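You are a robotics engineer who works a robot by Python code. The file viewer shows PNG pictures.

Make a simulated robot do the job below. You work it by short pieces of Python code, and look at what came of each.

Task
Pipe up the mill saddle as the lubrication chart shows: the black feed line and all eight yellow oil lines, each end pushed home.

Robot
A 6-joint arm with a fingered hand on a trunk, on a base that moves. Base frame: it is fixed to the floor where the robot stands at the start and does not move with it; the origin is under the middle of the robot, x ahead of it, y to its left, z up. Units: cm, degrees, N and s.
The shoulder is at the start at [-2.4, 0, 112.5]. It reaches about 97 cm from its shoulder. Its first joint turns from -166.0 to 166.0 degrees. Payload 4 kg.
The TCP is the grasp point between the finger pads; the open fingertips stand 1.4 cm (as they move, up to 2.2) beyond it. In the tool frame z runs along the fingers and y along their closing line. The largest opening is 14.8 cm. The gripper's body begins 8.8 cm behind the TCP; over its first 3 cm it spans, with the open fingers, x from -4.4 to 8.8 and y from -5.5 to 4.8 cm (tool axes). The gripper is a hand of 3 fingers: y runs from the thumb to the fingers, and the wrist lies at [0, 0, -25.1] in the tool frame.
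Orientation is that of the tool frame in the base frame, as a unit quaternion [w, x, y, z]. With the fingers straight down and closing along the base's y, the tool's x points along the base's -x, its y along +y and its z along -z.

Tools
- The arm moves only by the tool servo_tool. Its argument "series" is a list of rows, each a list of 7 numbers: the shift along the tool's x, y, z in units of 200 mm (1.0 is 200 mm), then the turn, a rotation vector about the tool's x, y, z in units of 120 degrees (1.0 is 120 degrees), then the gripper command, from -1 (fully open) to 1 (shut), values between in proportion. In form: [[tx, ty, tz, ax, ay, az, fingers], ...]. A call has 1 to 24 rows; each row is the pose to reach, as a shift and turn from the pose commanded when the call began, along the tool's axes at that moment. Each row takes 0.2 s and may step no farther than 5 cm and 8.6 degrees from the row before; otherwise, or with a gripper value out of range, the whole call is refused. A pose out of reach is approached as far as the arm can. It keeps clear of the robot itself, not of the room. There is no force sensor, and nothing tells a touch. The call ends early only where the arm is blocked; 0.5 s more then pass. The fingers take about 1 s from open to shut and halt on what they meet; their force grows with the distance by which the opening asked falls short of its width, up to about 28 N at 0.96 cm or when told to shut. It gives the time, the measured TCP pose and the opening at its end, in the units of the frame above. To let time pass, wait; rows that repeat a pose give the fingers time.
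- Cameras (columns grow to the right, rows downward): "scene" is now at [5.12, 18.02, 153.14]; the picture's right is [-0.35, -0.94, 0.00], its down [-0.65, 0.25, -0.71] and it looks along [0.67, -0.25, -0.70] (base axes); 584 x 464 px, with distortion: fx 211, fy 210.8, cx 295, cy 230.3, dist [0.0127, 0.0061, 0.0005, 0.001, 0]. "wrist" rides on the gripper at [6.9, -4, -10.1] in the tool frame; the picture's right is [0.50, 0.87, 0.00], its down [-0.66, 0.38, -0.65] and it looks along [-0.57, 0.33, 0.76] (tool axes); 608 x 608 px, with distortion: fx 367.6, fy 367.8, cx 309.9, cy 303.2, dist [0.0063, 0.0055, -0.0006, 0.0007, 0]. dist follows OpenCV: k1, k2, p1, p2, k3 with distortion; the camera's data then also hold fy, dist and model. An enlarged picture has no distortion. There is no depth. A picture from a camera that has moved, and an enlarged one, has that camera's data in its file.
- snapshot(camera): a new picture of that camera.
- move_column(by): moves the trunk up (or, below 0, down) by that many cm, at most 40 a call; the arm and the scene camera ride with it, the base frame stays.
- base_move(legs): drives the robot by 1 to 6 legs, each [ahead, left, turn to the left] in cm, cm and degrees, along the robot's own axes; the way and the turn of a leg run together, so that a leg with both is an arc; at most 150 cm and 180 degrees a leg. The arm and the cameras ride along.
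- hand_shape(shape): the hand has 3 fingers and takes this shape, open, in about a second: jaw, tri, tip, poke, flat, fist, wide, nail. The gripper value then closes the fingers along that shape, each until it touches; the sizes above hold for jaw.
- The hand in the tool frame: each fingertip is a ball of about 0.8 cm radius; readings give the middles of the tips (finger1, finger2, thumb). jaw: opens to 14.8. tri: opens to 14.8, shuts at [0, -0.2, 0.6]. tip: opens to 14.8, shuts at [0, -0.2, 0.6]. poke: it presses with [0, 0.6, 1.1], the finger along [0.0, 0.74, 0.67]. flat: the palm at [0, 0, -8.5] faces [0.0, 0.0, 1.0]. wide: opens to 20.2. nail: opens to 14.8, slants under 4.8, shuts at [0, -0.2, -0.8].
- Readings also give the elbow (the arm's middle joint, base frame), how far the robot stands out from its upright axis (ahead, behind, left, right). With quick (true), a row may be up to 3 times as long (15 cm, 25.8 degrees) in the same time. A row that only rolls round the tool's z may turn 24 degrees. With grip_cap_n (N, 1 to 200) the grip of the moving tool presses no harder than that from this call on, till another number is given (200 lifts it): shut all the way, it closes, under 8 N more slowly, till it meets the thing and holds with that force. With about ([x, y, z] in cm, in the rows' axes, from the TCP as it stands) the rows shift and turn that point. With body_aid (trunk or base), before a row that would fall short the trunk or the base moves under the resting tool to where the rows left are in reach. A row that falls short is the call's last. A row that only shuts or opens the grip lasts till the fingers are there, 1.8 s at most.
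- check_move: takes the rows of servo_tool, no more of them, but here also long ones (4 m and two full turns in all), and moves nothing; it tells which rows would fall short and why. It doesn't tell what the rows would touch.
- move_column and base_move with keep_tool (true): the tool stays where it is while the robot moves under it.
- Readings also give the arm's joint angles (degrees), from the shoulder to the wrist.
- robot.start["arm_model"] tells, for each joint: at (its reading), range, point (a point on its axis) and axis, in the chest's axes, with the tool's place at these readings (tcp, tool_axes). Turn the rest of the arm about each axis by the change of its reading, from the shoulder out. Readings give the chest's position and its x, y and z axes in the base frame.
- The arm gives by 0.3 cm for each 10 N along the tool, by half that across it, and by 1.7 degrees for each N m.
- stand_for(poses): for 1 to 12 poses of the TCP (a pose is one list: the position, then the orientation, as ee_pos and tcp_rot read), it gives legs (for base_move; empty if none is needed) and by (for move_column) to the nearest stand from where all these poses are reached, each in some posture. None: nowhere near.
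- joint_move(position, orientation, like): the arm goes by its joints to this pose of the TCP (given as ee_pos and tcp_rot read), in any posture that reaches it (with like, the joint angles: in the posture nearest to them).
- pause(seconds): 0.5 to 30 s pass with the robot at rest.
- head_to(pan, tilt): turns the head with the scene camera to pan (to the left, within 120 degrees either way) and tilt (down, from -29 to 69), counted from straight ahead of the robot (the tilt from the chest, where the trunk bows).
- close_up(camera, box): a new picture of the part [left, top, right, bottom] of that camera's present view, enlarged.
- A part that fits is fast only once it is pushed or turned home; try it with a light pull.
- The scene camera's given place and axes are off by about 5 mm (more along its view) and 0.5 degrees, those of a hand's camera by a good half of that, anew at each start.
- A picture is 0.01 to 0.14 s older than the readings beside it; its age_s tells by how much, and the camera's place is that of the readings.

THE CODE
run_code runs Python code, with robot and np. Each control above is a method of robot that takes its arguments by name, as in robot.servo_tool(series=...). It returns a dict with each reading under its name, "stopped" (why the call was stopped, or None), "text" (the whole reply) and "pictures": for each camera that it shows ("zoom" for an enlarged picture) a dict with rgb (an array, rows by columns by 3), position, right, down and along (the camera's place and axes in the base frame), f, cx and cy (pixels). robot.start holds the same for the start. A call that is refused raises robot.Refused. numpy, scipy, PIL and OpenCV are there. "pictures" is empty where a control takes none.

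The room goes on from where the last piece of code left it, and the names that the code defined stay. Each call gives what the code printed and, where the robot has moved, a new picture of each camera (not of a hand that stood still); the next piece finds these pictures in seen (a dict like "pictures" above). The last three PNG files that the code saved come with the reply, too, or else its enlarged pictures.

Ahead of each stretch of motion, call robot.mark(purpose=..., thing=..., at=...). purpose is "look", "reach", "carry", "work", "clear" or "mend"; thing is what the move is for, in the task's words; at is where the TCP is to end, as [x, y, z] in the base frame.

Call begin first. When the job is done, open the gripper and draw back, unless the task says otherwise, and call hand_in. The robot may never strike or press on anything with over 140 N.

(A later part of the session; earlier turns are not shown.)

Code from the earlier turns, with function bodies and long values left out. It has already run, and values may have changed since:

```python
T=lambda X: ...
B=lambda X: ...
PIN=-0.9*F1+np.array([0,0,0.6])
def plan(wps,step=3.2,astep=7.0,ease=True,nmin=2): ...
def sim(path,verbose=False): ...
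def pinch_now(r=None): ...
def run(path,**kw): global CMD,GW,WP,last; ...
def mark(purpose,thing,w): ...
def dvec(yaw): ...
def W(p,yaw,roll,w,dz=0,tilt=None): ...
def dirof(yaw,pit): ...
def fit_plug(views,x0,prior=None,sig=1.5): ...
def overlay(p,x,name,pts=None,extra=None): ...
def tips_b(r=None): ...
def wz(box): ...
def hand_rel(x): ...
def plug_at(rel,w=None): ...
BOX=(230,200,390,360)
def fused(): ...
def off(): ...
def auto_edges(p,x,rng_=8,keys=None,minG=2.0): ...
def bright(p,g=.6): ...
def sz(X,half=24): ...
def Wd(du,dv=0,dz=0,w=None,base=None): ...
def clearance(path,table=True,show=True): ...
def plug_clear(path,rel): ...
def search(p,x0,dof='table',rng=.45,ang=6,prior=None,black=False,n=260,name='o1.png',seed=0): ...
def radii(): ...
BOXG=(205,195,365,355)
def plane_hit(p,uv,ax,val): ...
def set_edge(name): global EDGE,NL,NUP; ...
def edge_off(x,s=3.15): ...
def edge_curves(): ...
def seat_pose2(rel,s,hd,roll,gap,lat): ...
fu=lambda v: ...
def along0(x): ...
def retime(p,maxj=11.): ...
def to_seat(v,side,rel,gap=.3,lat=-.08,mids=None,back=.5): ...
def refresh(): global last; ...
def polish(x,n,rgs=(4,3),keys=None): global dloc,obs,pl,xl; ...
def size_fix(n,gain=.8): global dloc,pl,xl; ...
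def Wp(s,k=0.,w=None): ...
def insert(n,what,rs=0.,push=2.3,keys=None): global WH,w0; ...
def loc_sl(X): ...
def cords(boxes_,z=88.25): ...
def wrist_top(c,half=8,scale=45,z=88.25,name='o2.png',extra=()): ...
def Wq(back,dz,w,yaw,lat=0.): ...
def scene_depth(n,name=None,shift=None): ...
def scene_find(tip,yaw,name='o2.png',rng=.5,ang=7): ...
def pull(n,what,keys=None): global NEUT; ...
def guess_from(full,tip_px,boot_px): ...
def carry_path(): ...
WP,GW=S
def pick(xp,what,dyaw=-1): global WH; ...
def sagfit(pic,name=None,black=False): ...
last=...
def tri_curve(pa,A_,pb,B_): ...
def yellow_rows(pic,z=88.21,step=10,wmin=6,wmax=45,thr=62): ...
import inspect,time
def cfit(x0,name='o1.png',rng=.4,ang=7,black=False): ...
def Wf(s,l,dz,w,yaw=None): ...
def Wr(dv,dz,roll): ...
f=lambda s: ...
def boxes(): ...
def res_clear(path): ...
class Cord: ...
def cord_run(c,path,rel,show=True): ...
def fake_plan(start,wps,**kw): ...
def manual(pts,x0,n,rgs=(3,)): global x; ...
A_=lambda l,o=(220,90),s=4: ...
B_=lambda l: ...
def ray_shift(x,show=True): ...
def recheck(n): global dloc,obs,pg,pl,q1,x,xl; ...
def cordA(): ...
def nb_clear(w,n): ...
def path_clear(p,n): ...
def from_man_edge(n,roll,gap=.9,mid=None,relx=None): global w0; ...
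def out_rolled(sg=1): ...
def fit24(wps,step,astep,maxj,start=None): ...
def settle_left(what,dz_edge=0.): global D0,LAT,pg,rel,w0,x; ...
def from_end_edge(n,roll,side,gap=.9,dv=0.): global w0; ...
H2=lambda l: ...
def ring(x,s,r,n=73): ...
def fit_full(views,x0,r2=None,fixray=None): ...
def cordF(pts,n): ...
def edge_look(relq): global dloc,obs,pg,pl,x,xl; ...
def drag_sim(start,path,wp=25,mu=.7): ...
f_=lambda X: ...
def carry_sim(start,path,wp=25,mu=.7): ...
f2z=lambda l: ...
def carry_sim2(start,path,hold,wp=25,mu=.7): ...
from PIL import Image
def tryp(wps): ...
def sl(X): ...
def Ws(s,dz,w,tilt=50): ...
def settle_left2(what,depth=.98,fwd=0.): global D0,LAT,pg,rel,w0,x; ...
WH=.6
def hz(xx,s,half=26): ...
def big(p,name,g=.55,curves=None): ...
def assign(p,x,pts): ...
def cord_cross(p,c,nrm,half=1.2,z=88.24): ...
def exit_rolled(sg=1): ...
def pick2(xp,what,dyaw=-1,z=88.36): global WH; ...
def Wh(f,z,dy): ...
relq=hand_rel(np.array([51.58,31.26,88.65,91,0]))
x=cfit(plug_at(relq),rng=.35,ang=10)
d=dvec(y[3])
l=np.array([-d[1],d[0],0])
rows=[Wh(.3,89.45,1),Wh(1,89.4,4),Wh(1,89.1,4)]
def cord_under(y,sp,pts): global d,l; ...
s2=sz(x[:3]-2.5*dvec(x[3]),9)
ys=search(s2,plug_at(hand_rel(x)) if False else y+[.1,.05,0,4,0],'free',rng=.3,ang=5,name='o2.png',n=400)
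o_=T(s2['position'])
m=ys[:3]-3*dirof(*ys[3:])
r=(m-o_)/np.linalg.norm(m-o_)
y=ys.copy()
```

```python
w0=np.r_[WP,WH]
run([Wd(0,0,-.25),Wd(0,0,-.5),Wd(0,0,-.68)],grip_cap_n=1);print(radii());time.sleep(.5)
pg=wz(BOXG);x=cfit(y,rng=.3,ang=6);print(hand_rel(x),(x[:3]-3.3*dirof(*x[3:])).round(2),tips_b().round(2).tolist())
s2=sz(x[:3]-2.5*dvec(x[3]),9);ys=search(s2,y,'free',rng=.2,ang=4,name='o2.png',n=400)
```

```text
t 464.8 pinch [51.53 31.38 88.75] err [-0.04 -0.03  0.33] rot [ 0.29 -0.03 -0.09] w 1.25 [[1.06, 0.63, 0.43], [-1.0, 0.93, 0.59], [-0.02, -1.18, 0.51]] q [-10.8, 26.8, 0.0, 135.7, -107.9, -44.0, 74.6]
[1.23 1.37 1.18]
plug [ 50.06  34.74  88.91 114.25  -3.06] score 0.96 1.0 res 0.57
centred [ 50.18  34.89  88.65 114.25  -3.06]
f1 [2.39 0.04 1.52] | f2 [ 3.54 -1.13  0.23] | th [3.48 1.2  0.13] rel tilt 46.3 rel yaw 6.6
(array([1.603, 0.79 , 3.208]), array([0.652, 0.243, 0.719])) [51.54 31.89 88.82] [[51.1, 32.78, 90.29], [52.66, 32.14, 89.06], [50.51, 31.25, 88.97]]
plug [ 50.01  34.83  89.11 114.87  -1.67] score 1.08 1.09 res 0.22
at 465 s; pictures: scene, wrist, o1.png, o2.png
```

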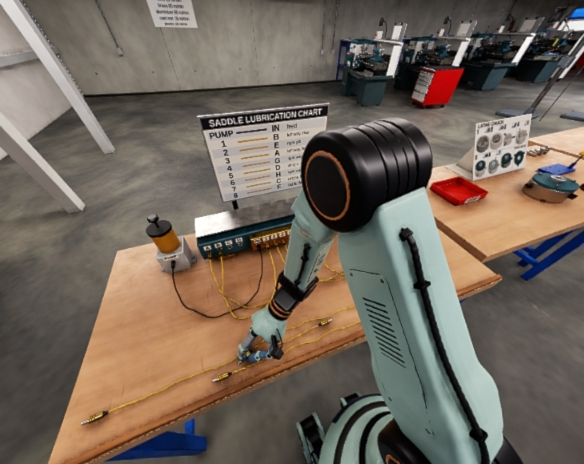

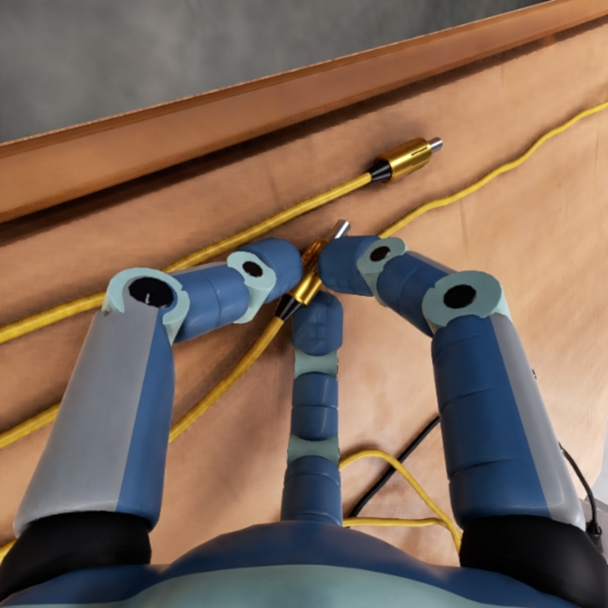

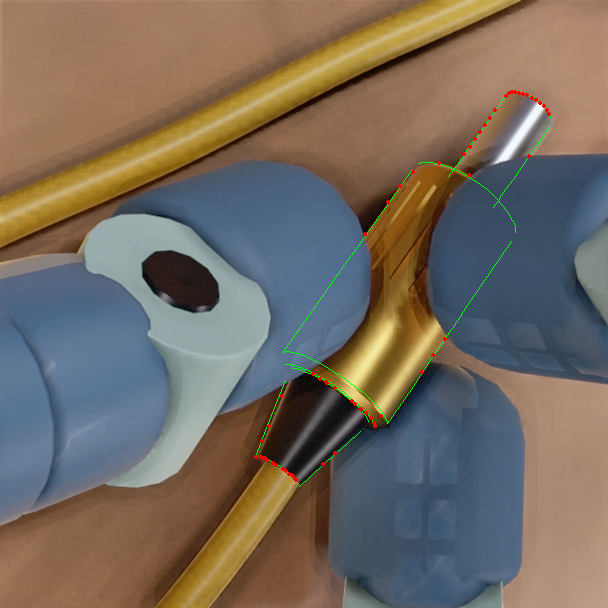

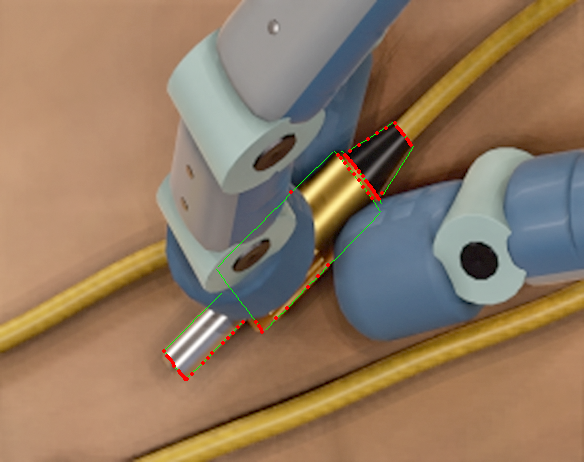

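```python
x8s=scene_find((49,41.5),90,name=None);p8=wz((350,110,460,220));x8w=search(p8,x8s,name=None);dd=x8s[:3]-x8w[:3];print('wrist frame offset',dd.round(2))
pgc=dict(pg);pgc['position']=B(T(pg['position'])+dd*[1,1,0])
y=x.copy();y[2]=88.85;y[:2]=[50.1,34.8]
yw=search(pgc,y,'free',rng=.2,ang=3,name=None,n=300);ew=auto_edges(pgc,yw,3);es=auto_edges(s2,ys,3)
y,sd,res=fit_plug([(pgc,ew),(s2,es)],yw);print(y.round(2),np.abs(res).mean(),(y[:3]-3.3*dirof(*y[3:])).round(2))
d=dvec(y[3]);l=np.array([-d[1],d[0],0]);print(cord_under(y,s2,[(-1,-2),(0,-1.8),(.5,-1.6),(5,.9),(5.5,1.1),(6.5,1.6)]));print([sl(t+dd*[1,1,0]).tolist() for t in tips_b()])
print(T(fused()[0]+fused()[1]@PIN).round(2),pinch_now().round(2))
pz=wz((235,230,365,360));big(pz,'o1.png',.6)
```

```text
plug [48.89 41.49 88.63 90.06  0.  ] score 1.22 1.22 res 0.47
plug [48.89 41.48 88.63 89.88  0.01] score 1.02 1.02 res 0.77
wrist frame offset [-0.    0.01 -0.  ]
plug [ 50.07  34.8   88.85 115.16  -1.84] score 1.04 1.03 res 0.58
[ 50.1   34.85  88.78 115.58  -1.04] 0.49042169835810495 [51.52 31.87 88.84]
[(-1, -2.36, 0.5), (0, -2.06, 0.52), (0.5, -1.87, 0.53)]
[[2.29, -0.01, 90.29], [3.54, -1.14, 89.06], [3.42, 1.18, 88.97]]
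[51.43 31.34 88.75] [51.53 31.38 88.75]
at 465 s; pictures: o1.png
```

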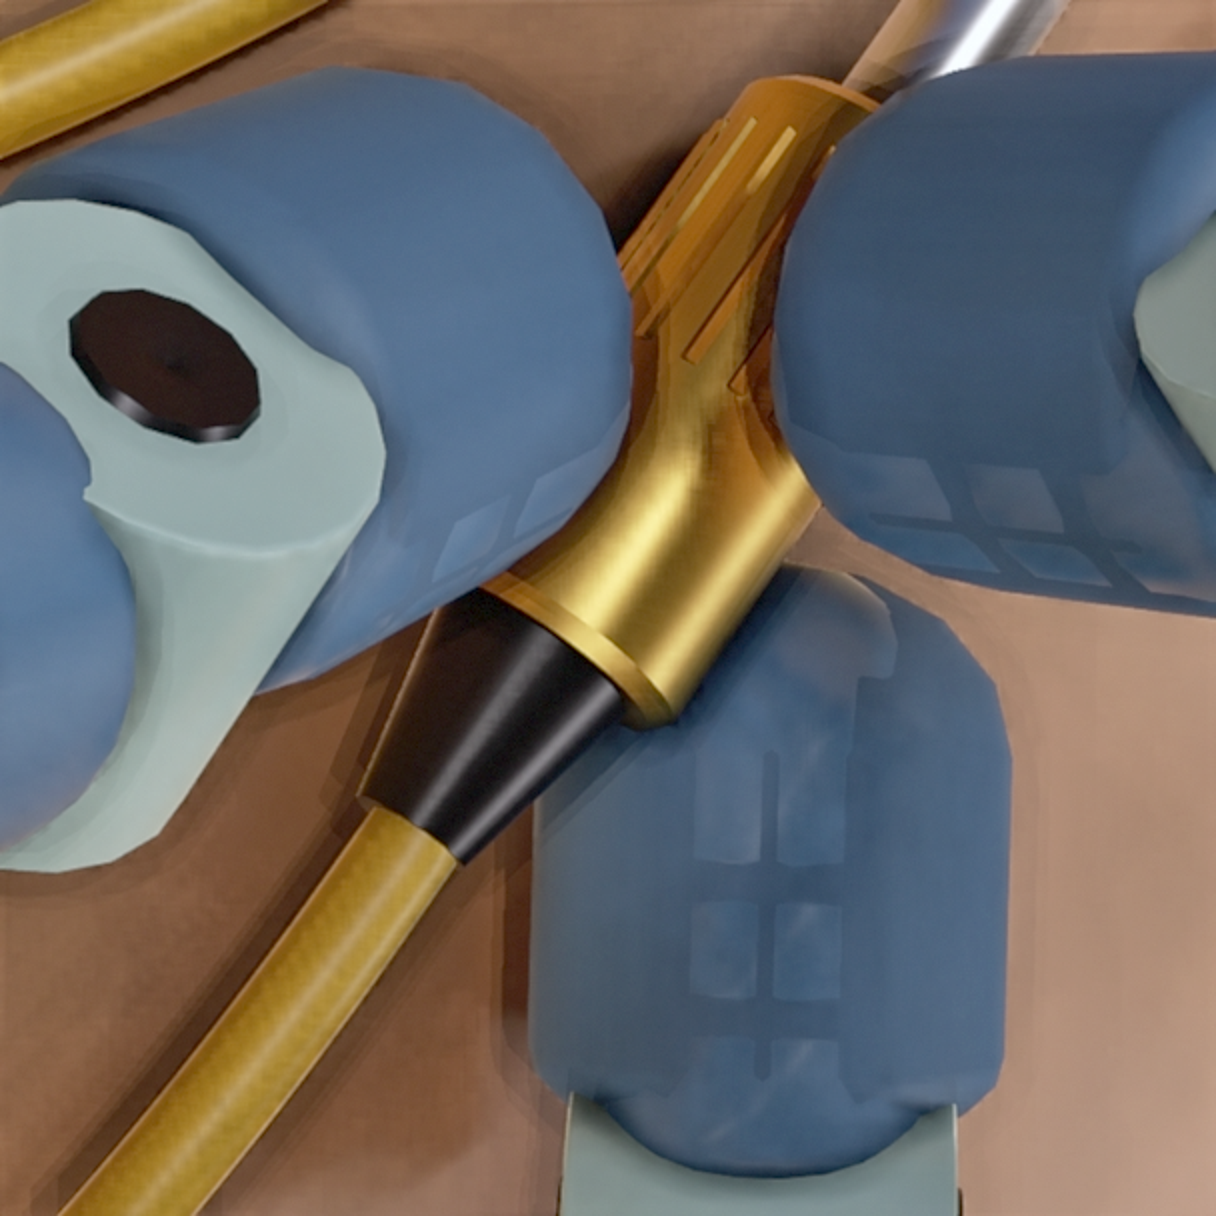

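```python
w0=np.r_[WP,2.2];r1=Wd(0,0,.4,w=1.9);r2=Wd(-.07,.15,.5,w=2.3);r2[3]+=4
mark('mend','yellow line 7-C: grip the plug from below its axis',r2);run([r1,r2],grip_cap_n=5);print(radii());time.sleep(.4)
def two_fit(y0,name='o2.png'):
    global pg,s2,y,d,l
    pg=wz(BOXG);s2=sz(y0[:3]-2.5*dvec(y0[3]),9)
    yw=search(pg,y0,'free',rng=.3,ang=6,name='o1.png',n=400);ys=search(s2,yw,'free',rng=.2,ang=3,name=None,n=300)
    y,sd,res=fit_plug([(pg,auto_edges(pg,yw,3)),(s2,auto_edges(s2,ys,3))],yw);overlay(bright(s2,.7),y,name)
    d=dvec(y[3]);l=np.array([-d[1],d[0],0]);o=T(fused()[0]-np.array(last['ee_pos']))
    print('plug',y.round(2),round(np.abs(res).mean(),2),'axis z at 3.3',(y[2]-3.3*np.sin(np.radians(y[4]))).round(2),'tips',[sl(t+o).tolist() for t in tips_b()])
two_fit(y);print(cord_under(y,s2,[(-1,-2),(0,-1.8),(.5,-1.6),(5,.9),(5.5,1.1),(6.5,1.6)]))
```

```text
t 466.3 pinch [51.64 31.61 88.83] err [ 0.13  0.05 -0.09] rot [ 0.15 -0.11 -0.18] w 2.14 [[1.5, 0.89, 0.47], [-1.49, 1.29, 0.56], [0.06, -1.45, 0.51]] q [-11.4, 27.1, 0.0, 133.5, -112.6, -45.0, 76.8]
[1.74 1.97 1.45]
plug [ 50.27  35.41  89.15 106.72   0.92] score 0.8 0.86 res 0.51
plug [ 50.53  35.47  89.   101.32  -4.02] score 1.01 1.02 res 0.46
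plug [ 50.54  35.49  88.83 103.52  -2.25] 1.04 axis z at 3.3 88.96 tips [[2.18, 0.1, 90.72], [3.59, -1.96, 89.03], [4.09, 1.15, 89.03]]
[(-1, -1.52, 0.24), (0, -1.38, 0.35), (0.5, -1.42, 0.13)]
at 467 s; pictures: scene, wrist, o1.png, o2.png
```

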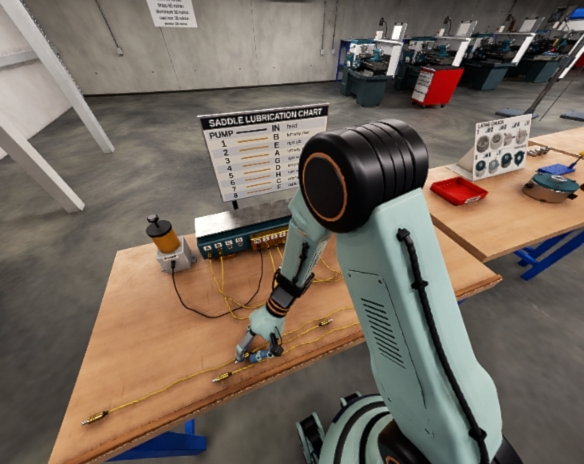

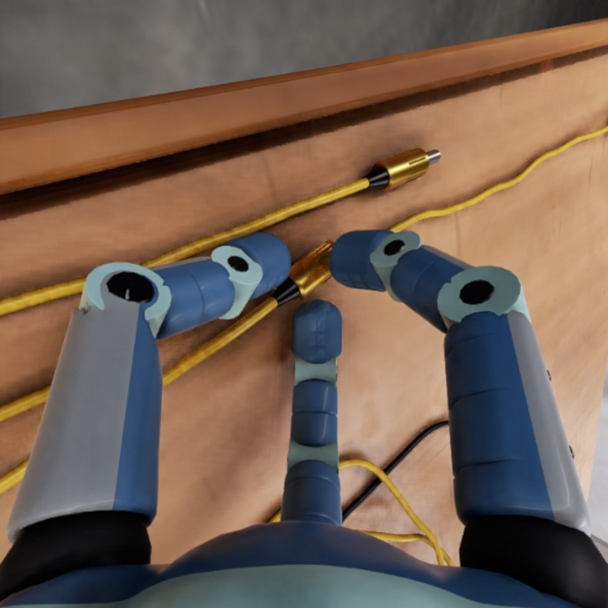

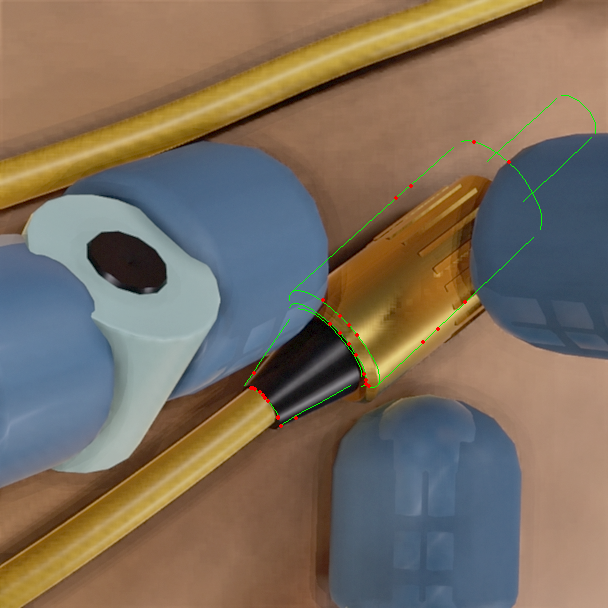

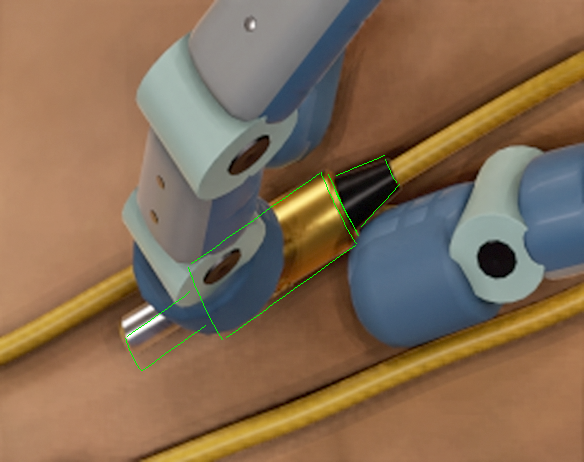

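```python
pg=wz((215,195,375,355));s2=sz(y[:3]-2.5*dvec(y[3]),8)
y0=np.array([50.85,35.5,88.7,97,-5.])
ys=search(s2,y0,'free',rng=.2,ang=5,name=None,n=500);yw=search(pg,ys,'free',rng=.25,ang=4,name=None,n=500)
y=yw.copy()
for rg in(4,3): y,sd,res=fit_plug([(pg,auto_edges(pg,y,rg)),(s2,auto_edges(s2,ys,3))],y)
overlay(bright(pg),y,'o1.png');overlay(bright(s2,.7),y,'o2.png');d=dvec(y[3]);l=np.array([-d[1],d[0],0]);o=T(fused()[0]-np.array(last['ee_pos']))
print('plug',y.round(2),round(np.abs(res).mean(),2),'axis z at 3.3',(y[2]-3.3*np.sin(np.radians(y[4]))).round(2),'tips',[sl(t+o).tolist() for t in tips_b()])
sp6=sz(np.array([51.5,30,88.3]),20);Image.fromarray(bright(sp6,.7)['rgb']).resize((1168,928),Image.BICUBIC).save('a.png')
```

```text
plug [50.77 35.51 88.91 98.74 -4.42] score 1.1 1.08 res 0.31
plug [50.8  35.47 88.87 99.19 -3.72] score 0.96 0.96 res 0.48
plug [50.82 35.53 88.79 99.51 -3.38] 0.46 axis z at 3.3 88.98 tips [[2.18, 0.22, 90.72], [3.44, -1.93, 89.03], [4.15, 1.14, 89.03]]
at 467 s; pictures: o1.png, o2.png, a.png
```

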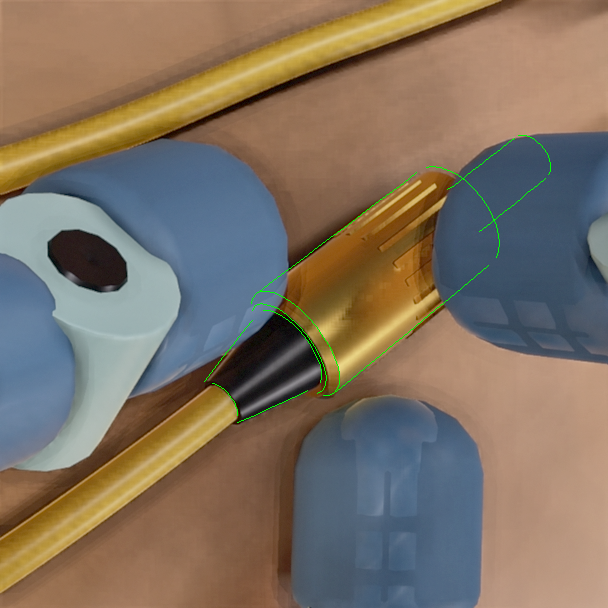

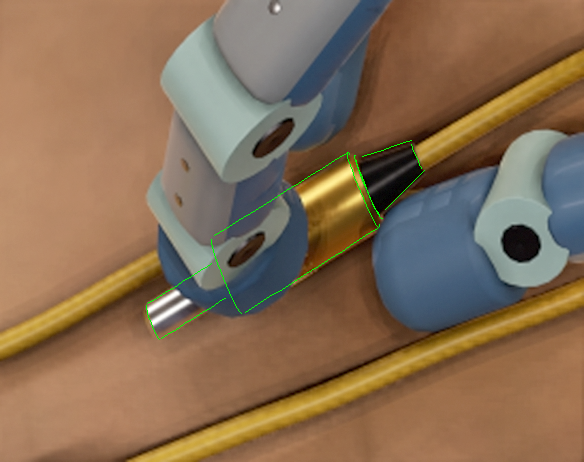

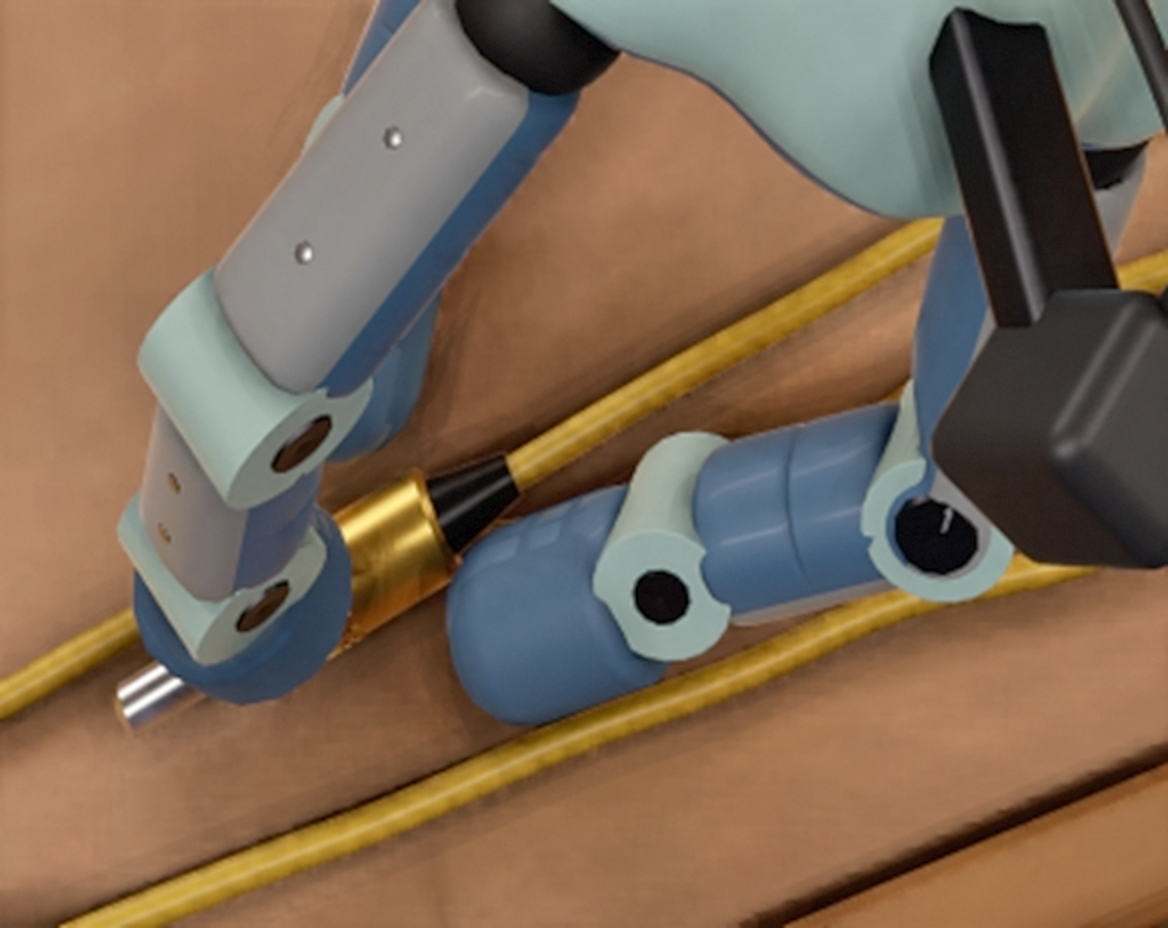

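```python
xp=y.copy();o=off()*np.array([.6,.6,0]);gp=xp[:3]-3.15*dvec(xp[3])-o;gp[2]=88.45;yaw=xp[3];a=np.r_[WP,2.3]
r1=a.copy();r1[2]=89.3;r1[3]-=3;r1[:2]+=(gp[:2]-a[:2])*.3
rows=[r1,W(gp,yaw+2,0,2.3,.8),W(gp,yaw,0,2.1,.45),W(gp,yaw,0,1.,.12),W(gp,yaw,0,1.,0)];print(sim(rows));WH=1.
mark('mend','yellow line 7-C: grip the plug again',rows[-1]);run(rows,grip_cap_n=5);print(radii());time.sleep(.2)
two_fit(y);x=cfit(y,rng=.2,ang=4,name=None)
sp6=sz(np.array([68,24,88.5]),24);Image.fromarray(bright(sp6,.8)['rgb']).resize((1168,928),Image.BICUBIC).save('a.png')
```

```text
{'n': 5, 'err': np.float64(0.0), 'maxstep': np.float64(10.6), 'j6': (-44, -41), 'j4': 140, 'end': array([-13.,  26.,   0., 140., -95., -41.,  70.])}
t 468.5 pinch [51.08 32.14 88.8 ] err [-0.19 -0.26  0.35] rot [ 0.09  0.1  -0.19] w 1.25 [[0.78, 0.54, 0.41], [-1.12, 0.79, 0.66], [-0.02, -1.16, 0.57]] q [-12.2, 25.6, 0.0, 140.0, -95.3, -41.7, 70.6]
[0.95 1.37 1.16]
plug [ 50.72  35.6   88.36 102.59  -8.1 ] score 0.96 0.97 res 0.69
plug [ 50.66  35.57  88.43 101.76  -8.72] score 1.06 1.03 res 0.51
plug [ 50.69  35.58  88.4  102.15  -8.35] 0.83 axis z at 3.3 88.88 tips [[2.19, 0.15, 90.18], [3.18, -0.96, 88.95], [3.15, 1.28, 89.01]]
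plug [ 50.62  35.45  88.57 101.29  -9.51] score 0.97 0.97 res 0.61
centred [ 50.56  35.4   88.68 101.29  -9.51]
f1 [2.27 0.02 1.11] | f2 [ 3.03 -1.13 -0.25] | th [ 3.04  1.11 -0.21] rel tilt 52.6 rel yaw 1.9
at 468 s; pictures: scene, wrist, o1.png, o2.png, a.png
```

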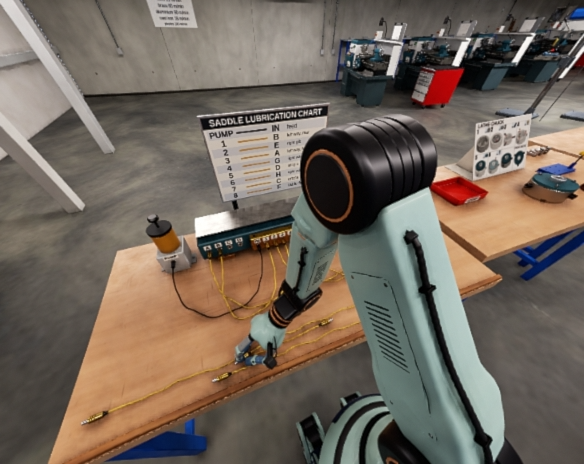

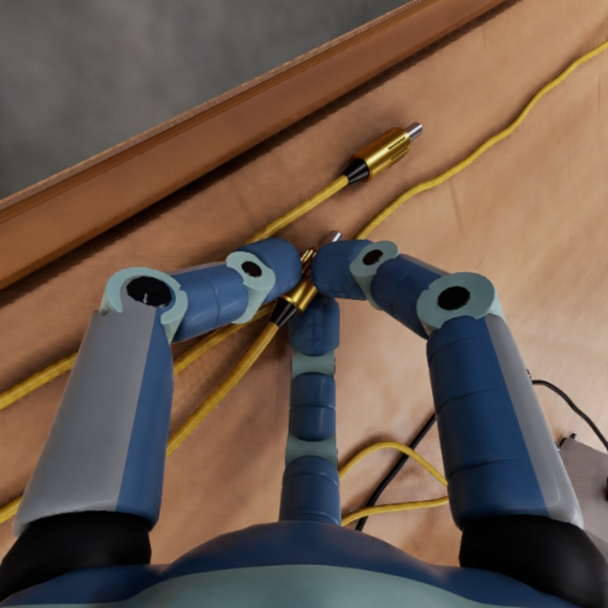

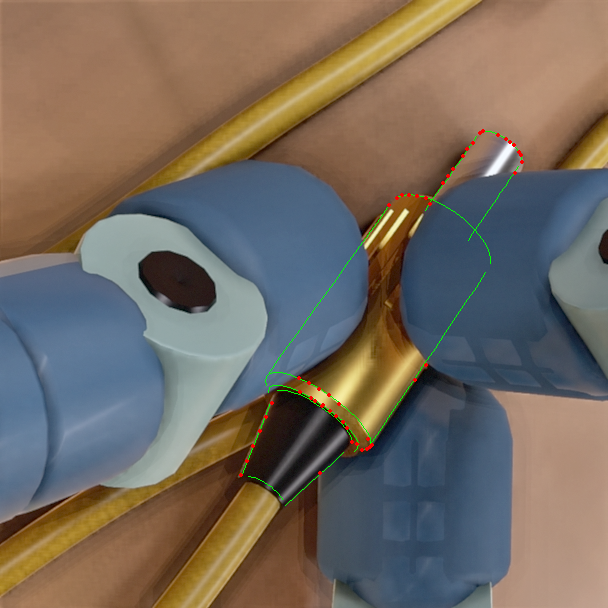

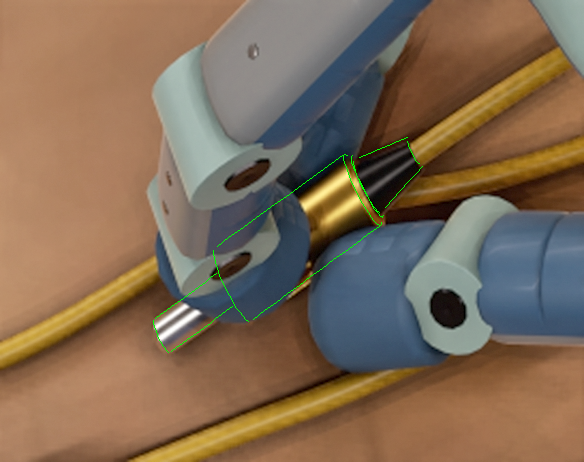

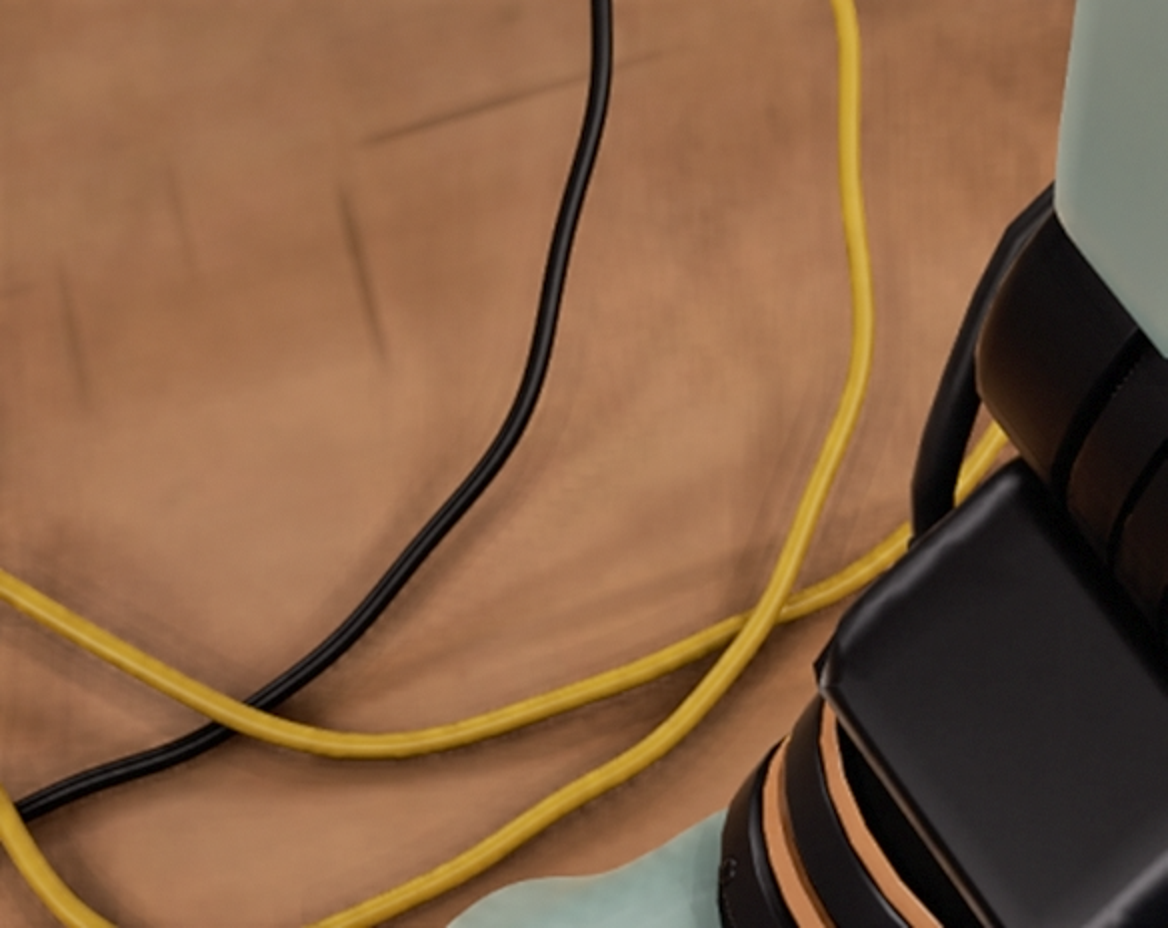

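```python
relq=hand_rel(x);w0=np.r_[WP,WH];r2=Wd(.1,0,1.3);r2[4]+=3;r3=Wd(.5,0,2.2);r3[4]+=7;r3[3]-=2
rows=[Wd(0,0,.6),r2,r3];print(sim(rows));mark('carry','yellow line 7-C: first plug',r3);run(rows,grip_cap_n=5);print(radii());time.sleep(.3)
two_fit(plug_at(relq));x=cfit(y,rng=.25,ang=5,name='o1.png');print(hand_rel(x));ray_shift(x)
```

```text
{'n': 3, 'err': np.float64(0.0), 'maxstep': np.float64(4.2), 'j6': (-49, -41), 'j4': 140, 'end': array([ -8.,  26.,   0., 140., -95., -49.,  68.])}
t 469.5 pinch [51.85 32.4  90.64] err [ 0.09 -0.01 -0.01] rot [-0.17 -0.15  0.2 ] w 1.19 [[0.78, 0.54, 0.41], [-1.12, 0.79, 0.66], [-0.02, -1.31, 0.51]] q [-8.4, 25.6, 0.0, 140.3, -95.0, -48.9, 68.4]
[0.95 1.37 1.31]
plug [51.38 35.64 90.88 97.76 -1.62] score 1.08 1.08 res 0.53
plug [51.24 35.77 91.03 98.63 -1.21] score 1.17 1.18 res 0.27
plug [ 51.43  35.82  90.67 100.03   0.35] 1.43 axis z at 3.3 90.65 tips [[2.43, 0.11, 92.16], [3.27, -1.03, 90.84], [3.35, 1.34, 90.85]]
plug [51.4  35.7  90.8  98.61 -1.07] score 1.08 1.06 res 0.56
centred [51.41 35.71 90.78 98.61 -1.07]
f1 [ 2.29 -0.03  1.31] | f2 [ 3.08 -1.19 -0.03] | th [ 3.22  1.18 -0.01] rel tilt 50.9 rel yaw 0.9
(array([1.184, 0.741, 3.078]), array([0.554, 0.302, 0.776]))
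ray shift -0.06 [1.26 1.22 1.15] ray [ 0.45  0.47 -0.76]
at 469 s; pictures: scene, wrist, o2.png, o1.png
```

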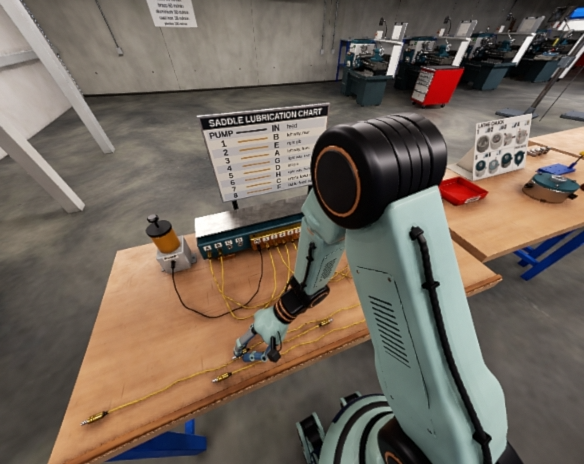

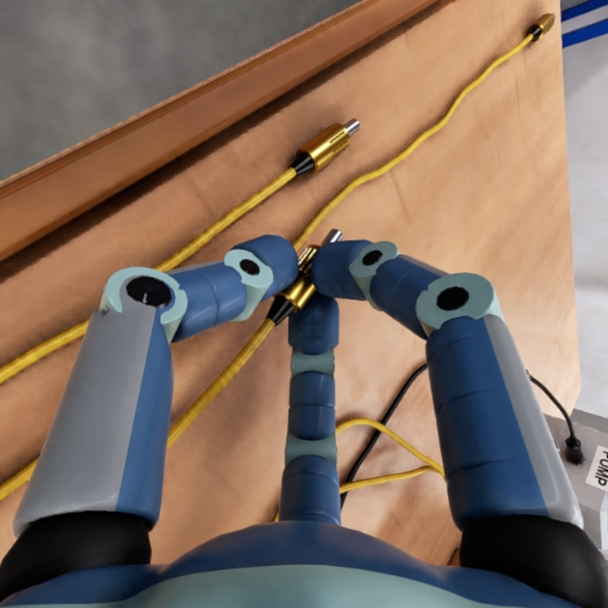

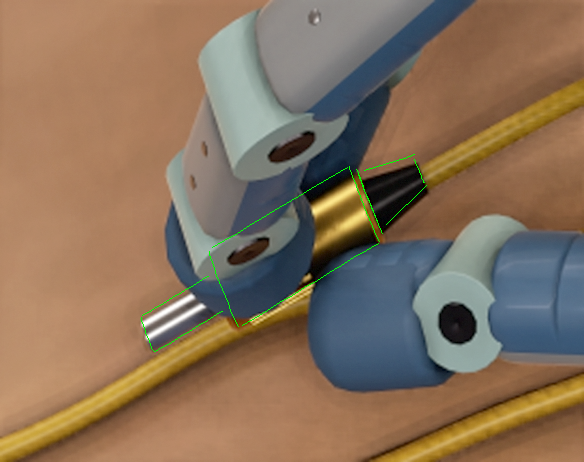

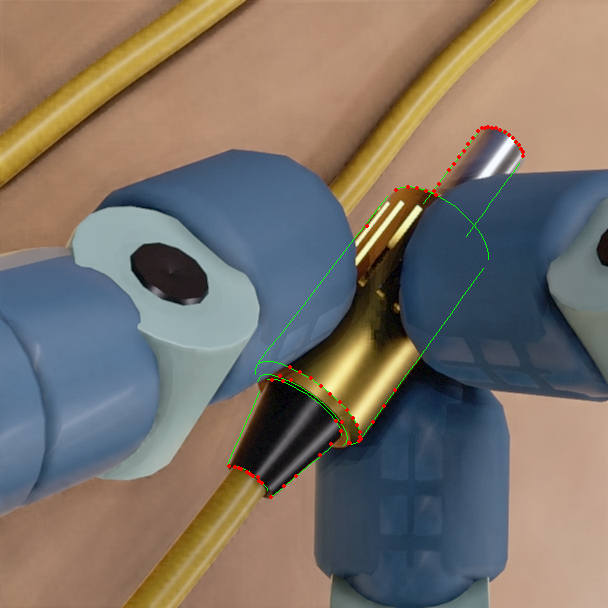

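```python
relq=hand_rel(x);set_edge('left');wsL=seat_pose2(relq,-2.1,0,-35,.45,-.05);print(wsL.round(2))
ptsF=[[51.4,35.7,90.8],[52.1,31,90.85],[53.2,24,88.5],[54.3,15,88.25],[54.6,8,88.25],[52.7,-1,88.25],[51,-10,88.25],[52.5,-20,88.25],[53.8,-27.3,88.6],[54.4,-32,88.63]]
st=np.r_[WP,WH]
def trypF(wps,pts,step=2.7,astep=6.8,show=True):
    p=fit24(wps,step,astep,15.5);p[:,6]=1;c=Cord(pts);xx=plug_at(relq,st);d=dirof(xx[3],xx[4]);c.step(xx[:3]-3.2*d,d);print(sim(p));cord_run(c,p,relq,show);print('far end',c.X[-3:].round(1).tolist());return p,c
wps=[st+[2.5,1,2.2,-7,0,0,0],[64,36,96.5,68,51,0,1],[76.5,39,101.2,40,51,-8,1],wsL+[-3.8,-.5,1.6,10,0,9,0],wsL]
p,c=trypF(wps,ptsF);clearance(p[2:]);res_clear(p);plug_clear(p[2:],relq)
```

```text
[ 90.25  40.54 101.38  -1.11  51.51 -35.     1.  ]
{'n': 24, 'err': np.float64(0.0), 'maxstep': np.float64(15.5), 'j6': (-58, -17), 'j4': 140, 'end': array([-42.,  49.,   0.,  70., 102., -58., -48.])}
u v z yaw roll | Myaw Mpitch Ffwd Fleft Fup
[[  52   33   91   96    0   -9  -28  -42    5  -42]
 [  54   33   93   91    0   -9  -37  -41    3  -45]
 [  56   34   94   86    0   -5  -42  -39    1  -47]
 [  59   35   95   80    0   -1  -46  -37    0  -48]
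 [  61   35   95   75    0    4  -48  -36   -2  -49]
 [  63   36   96   70    0    9  -51  -35   -4  -50]
 [  66   36   97   64    0   15  -55  -34   -6  -51]
 [  68   37   98   59   -1   19  -59  -33   -6  -52]
 [  70   38   99   54   -3   22  -63  -32   -7  -54]
 [  73   38  100   49   -4   25  -67  -31   -7  -55]
 [  74   39  100   46   -5   26  -70  -30   -6  -56]
 [  75   39  101   44   -7   27  -72  -30   -6  -56]
 [  76   39  101   41   -8   28  -74  -29   -6  -57]
 [  77   39  101   38   -9   29  -76  -28   -6  -58]
 [  78   39  102   35  -10   30  -78  -28   -5  -58]
 [  79   39  102   32  -12   31  -80  -27   -5  -59]
 [  80   39  102   29  -13   31  -82  -26   -4  -59]
 [  81   40  102   26  -15   31  -84  -25   -3  -60]
 [  83   40  103   20  -18   31  -89  -24   -1  -61]
 [  84   40  103   15  -22   29  -93  -22    1  -61]
 [  86   40  103   10  -26   27  -98  -21    4  -62]
 [  88   40  103    4  -30   24 -101  -19    7  -61]
 [  90   40  102    0  -34   22 -102  -18   10  -61]
 [  90   41  101   -1  -35   21 -103  -18   11  -61]]
far end [[59.3, -2.3, 88.5], [58.6, -3.7, 88.5], [57.1, -6.6, 88.6]]
clear {'slab': (0.57, 'th', 21)}
reservoir (1.04, 'f1', 23)
plug clear (np.float64(0.51), 'slab', 21)
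at 469 s; pictures: none, as the robot has not moved
```

```python
for wps in([st+[1.8,2,2.,-6,0,0,0],[61,42,95.5,72,51,0,1],[74,45,100.5,40,51,-7,1],wsL+[-3.8,.3,1.6,12,0,9,0],wsL],
           [st+[1.5,2.5,1.8,-5,0,0,0],[59,45,94.5,74,51,0,1],[72,48,99.8,38,51,-6,1],wsL+[-4,.8,1.6,9,0,9,0],wsL]):
    p=plan(wps,step=2.9,astep=6.8);p=retime(p,15);p[:,6]=1;c=Cord(ptsF);xx=plug_at(relq,st);d=dirof(xx[3],xx[4]);c.step(xx[:3]-3.2*d,d);o_=cord_run(c,p,relq,False)
    print(sim(p),o_[:,5].round().tolist(),o_[:,6].min().round(),c.X[-3:].round(1).tolist());clearance(p[2:]);res_clear(p);plug_clear(p[2:],relq)
```

```text
{'n': 23, 'err': np.float64(0.0), 'maxstep': np.float64(14.6), 'j6': (-58, -19), 'j4': 140, 'end': array([-42.,  49.,   0.,  70., 102., -58., -48.])} [-9.0, -7.0, -2.0, 3.0, 9.0, 15.0, 20.0, 25.0, 29.0, 30.0, 32.0, 33.0, 34.0, 33.0, 33.0, 31.0, 29.0, 25.0, 21.0, 18.0, 17.0, 16.0, 16.0] -99.0 [[57.3, -0.6, 88.5], [56.6, -2.0, 88.5], [55.3, -5.0, 88.6]]
clear {'slab': (0.57, 'th', 20)}
reservoir (1.04, 'f1', 22)
plug clear (np.float64(0.51), 'slab', 20)
{'n': 24, 'err': np.float64(0.0), 'maxstep': np.float64(13.7), 'j6': (-58, -21), 'j4': 140, 'end': array([-42.,  49.,   0.,  70., 102., -58., -48.])} [-10.0, -9.0, -4.0, 2.0, 7.0, 14.0, 21.0, 27.0, 32.0, 34.0, 37.0, 38.0, 40.0, 41.0, 41.0, 40.0, 39.0, 34.0, 29.0, 23.0, 18.0, 15.0, 13.0, 13.0] -95.0 [[56.3, 0.6, 88.5], [55.7, -1.0, 88.5], [54.5, -3.9, 88.6]]
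clear {'slab': (0.57, 'th', 21)}
reservoir (1.04, 'f1', 23)
plug clear (np.float64(0.51), 'slab', 21)
at 469 s; pictures: none, as the robot has not moved
```

```python
wps=[st+[2.5,1,2.2,-6,0,0,0],[64,35.5,96.5,74,51,0,1],[76.5,37.5,101.2,52,51,-8,1],wsL+[-3.8,-.8,1.6,18,0,9,0],wsL]
p=plan(wps,step=2.9,astep=7.);p=retime(p,16);p[:,6]=1;c=Cord(ptsF);xx=plug_at(relq,st);d=dirof(xx[3],xx[4]);c.step(xx[:3]-3.2*d,d);o_=cord_run(c,p,relq,False)
print(sim(p),o_[:,5].round().tolist(),o_[:,6].min().round(),c.X[-3:].round(1).tolist());clearance(p[2:]);res_clear(p);plug_clear(p[2:],relq);print(p.round(1))
```

```text
{'n': 26, 'err': np.float64(0.0), 'maxstep': np.float64(15.3), 'j6': (-58, -16), 'j4': 140, 'end': array([-42.,  49.,   0.,  70., 102., -58., -48.])} [-10.0, -11.0, -9.0, -6.0, -3.0, 0.0, 3.0, 4.0, 5.0, 7.0, 9.0, 10.0, 12.0, 13.0, 14.0, 15.0, 15.0, 16.0, 17.0, 18.0, 18.0, 19.0, 19.0, 20.0, 22.0, 22.0] -104.0 [[59.8, -2.6, 88.5], [59.0, -4.1, 88.5], [57.5, -6.9, 88.6]]
clear {'slab': (0.57, 'th', 23)}
reservoir (1.04, 'f1', 25)
plug clear (np.float64(0.51), 'slab', 23)
[[ 52.4  32.7  91.3  95.9  50.    0.    1. ]
 [ 54.3  33.4  92.9  91.4  50.    0.    1. ]
 [ 56.8  34.1  94.1  86.5  50.2   0.    1. ]
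 [ 59.4  34.6  95.   81.9  50.6   0.    1. ]
 [ 62.   35.1  95.8  77.4  50.9   0.    1. ]
 [ 64.7  35.6  96.8  72.8  51.   -0.    1. ]
 [ 67.3  36.1  97.8  68.6  51.   -0.8   1. ]
 [ 69.9  36.4  98.9  64.5  51.   -2.2   1. ]
 [ 72.5  36.8  99.9  60.1  51.   -4.2   1. ]
 [ 75.2  37.3 100.8  55.1  51.   -6.6   1. ]
 [ 76.4  37.5 101.2  52.   51.   -8.    1. ]
 [ 77.7  37.7 101.5  48.9  51.   -9.4   1. ]
 [ 78.7  38.  101.7  45.8  51.1 -10.8   1. ]
 [ 79.7  38.2 102.   42.7  51.1 -12.3   1. ]
 [ 80.3  38.3 102.1  40.7  51.1 -13.4   1. ]
 [ 80.9  38.4 102.2  38.7  51.2 -14.4   1. ]
 [ 81.5  38.6 102.3  36.6  51.2 -15.5   1. ]
 [ 82.3  38.8 102.5  33.6  51.3 -17.1   1. ]
 [ 83.1  39.  102.7  30.6  51.3 -18.7   1. ]
 [ 83.9  39.1 102.8  27.6  51.4 -20.4   1. ]
 [ 84.6  39.3 102.9  24.6  51.4 -22.    1. ]
 [ 86.1  39.7 103.   18.5  51.5 -25.2   1. ]
 [ 87.5  40.  102.8  12.4  51.5 -28.3   1. ]
 [ 88.8  40.2 102.3   6.3  51.5 -31.3   1. ]
 [ 89.9  40.5 101.6   0.8  51.5 -34.1   1. ]
 [ 90.3  40.5 101.4  -1.1  51.5 -35.    1. ]]
at 469 s; pictures: none, as the robot has not moved
```

```python
p=plan(wps,step=2.9,astep=7.)
for mj in(16.5,17,17.5,18,19,20):
    p2=retime(p,mj)
    if len(p2)<=24: break
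p=p2;p[:,6]=.95;WH=.95;print(mj,sim(p))
mark('carry','yellow line 7-C: first plug',p[-1]);run(p,grip_cap_n=5);print(radii());time.sleep(.5)
pg=wz(BOX);x=cfit(plug_at(relq));print(edge_off(x),edge_off(x,1.4),hand_rel(x))
```

```text
17.5 {'n': 24, 'err': np.float64(0.0), 'maxstep': np.float64(17.3), 'j6': (-58, -16), 'j4': 140, 'end': array([-42.,  49.,   0.,  70., 102., -58., -48.])}
t 474.7 pinch [ 90.15  40.65 101.34] err [-0.1   0.11 -0.04] rot [-0.13 -0.08 -0.11] w 1.31 [[0.97, 0.39, 0.4], [-1.12, 0.79, 0.66], [-0.01, -1.26, 0.54]] q [-41.7, 48.7, 0.0, 70.0, 101.7, -58.5, -48.2]
[1.05 1.37 1.26]
plug [ 93.59  40.76 101.52   2.61  -0.72] score 1.03 1.04 res 0.59
centred [ 93.53  40.88 101.57   2.61  -0.72]
f1 [2.26 0.17 1.3 ] | f2 [ 3.18 -1.17 -0.1 ] | th [ 3.16  1.17 -0.07] rel tilt 50.0 rel yaw 3.6
(0.55, 0.1) (0.57, 0.2) (array([1.397, 0.654, 2.932]), array([0.587, 0.267, 0.764]))
at 475 s; pictures: scene, wrist, o1.png
```

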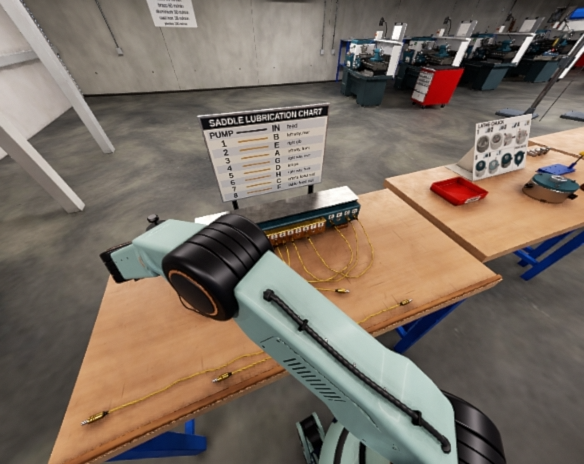

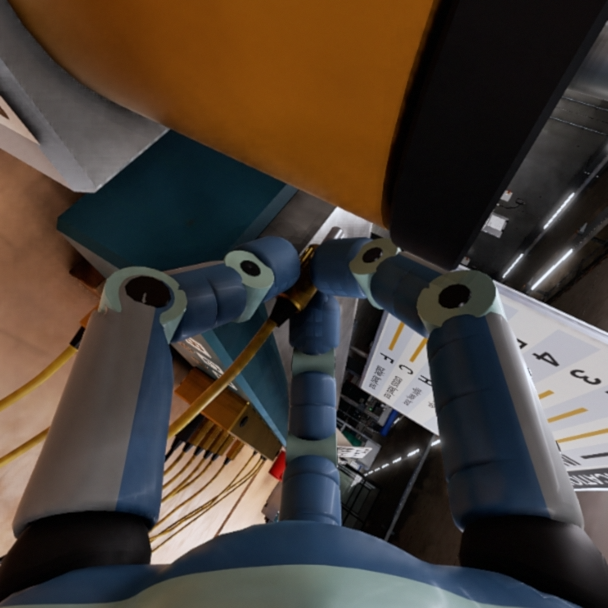

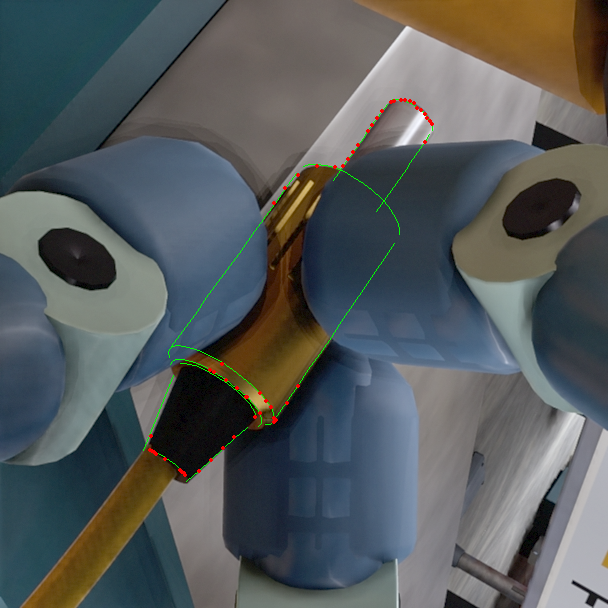

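```python
settle_left2('yellow line 7-C',depth=.68,fwd=0.)
```

```text
reservoir (0.79, 'f1', 1)
t 475.5 pinch [ 90.22  40.21 100.78] err [-0.03  0.04 -0.03] rot [-0.16 -0.32  0.01] w 1.32 [[0.98, 0.48, 0.35], [-1.12, 0.79, 0.66], [-0.01, -1.18, 0.45]] q [-41.6, 49.5, 0.0, 69.9, 100.4, -59.5, -48.4]
t 476.6 pinch [ 90.29  39.84 100.51] err [ 0.04 -0.01  0.16] rot [-0.12 -0.37  0.  ] w 1.36 [[1.29, 0.68, 0.72], [-1.25, 0.97, 0.6], [0.07, -1.3, 0.49]] q [-41.4, 49.8, 0.0, 70.4, 99.5, -59.7, -48.1]
radii [1.46 1.58 1.3 ] [ 90.25  39.84 100.35  -1.11  51.51 -38.  ]
plug [ 93.72  40.07 101.29  -1.21   0.62] score 0.98 0.98 res 0.57
centred [ 93.67  40.17 101.31  -1.21   0.62]
f1 [1.78 0.21 0.87] | f2 [ 3.15 -1.31 -0.66] | th [ 3.24  1.31 -0.58] rel tilt 51.4 rel yaw -0.2
(0.04, -0.21) (0.05, -0.24) (array([1.611, 1.064, 2.616]), array([0.539, 0.316, 0.781])) [[ 91.9   40.92 101.85]
 [ 90.49  38.8  101.57]
 [ 90.46  40.91 100.01]]
at 477 s; pictures: scene, wrist, o1.png
```

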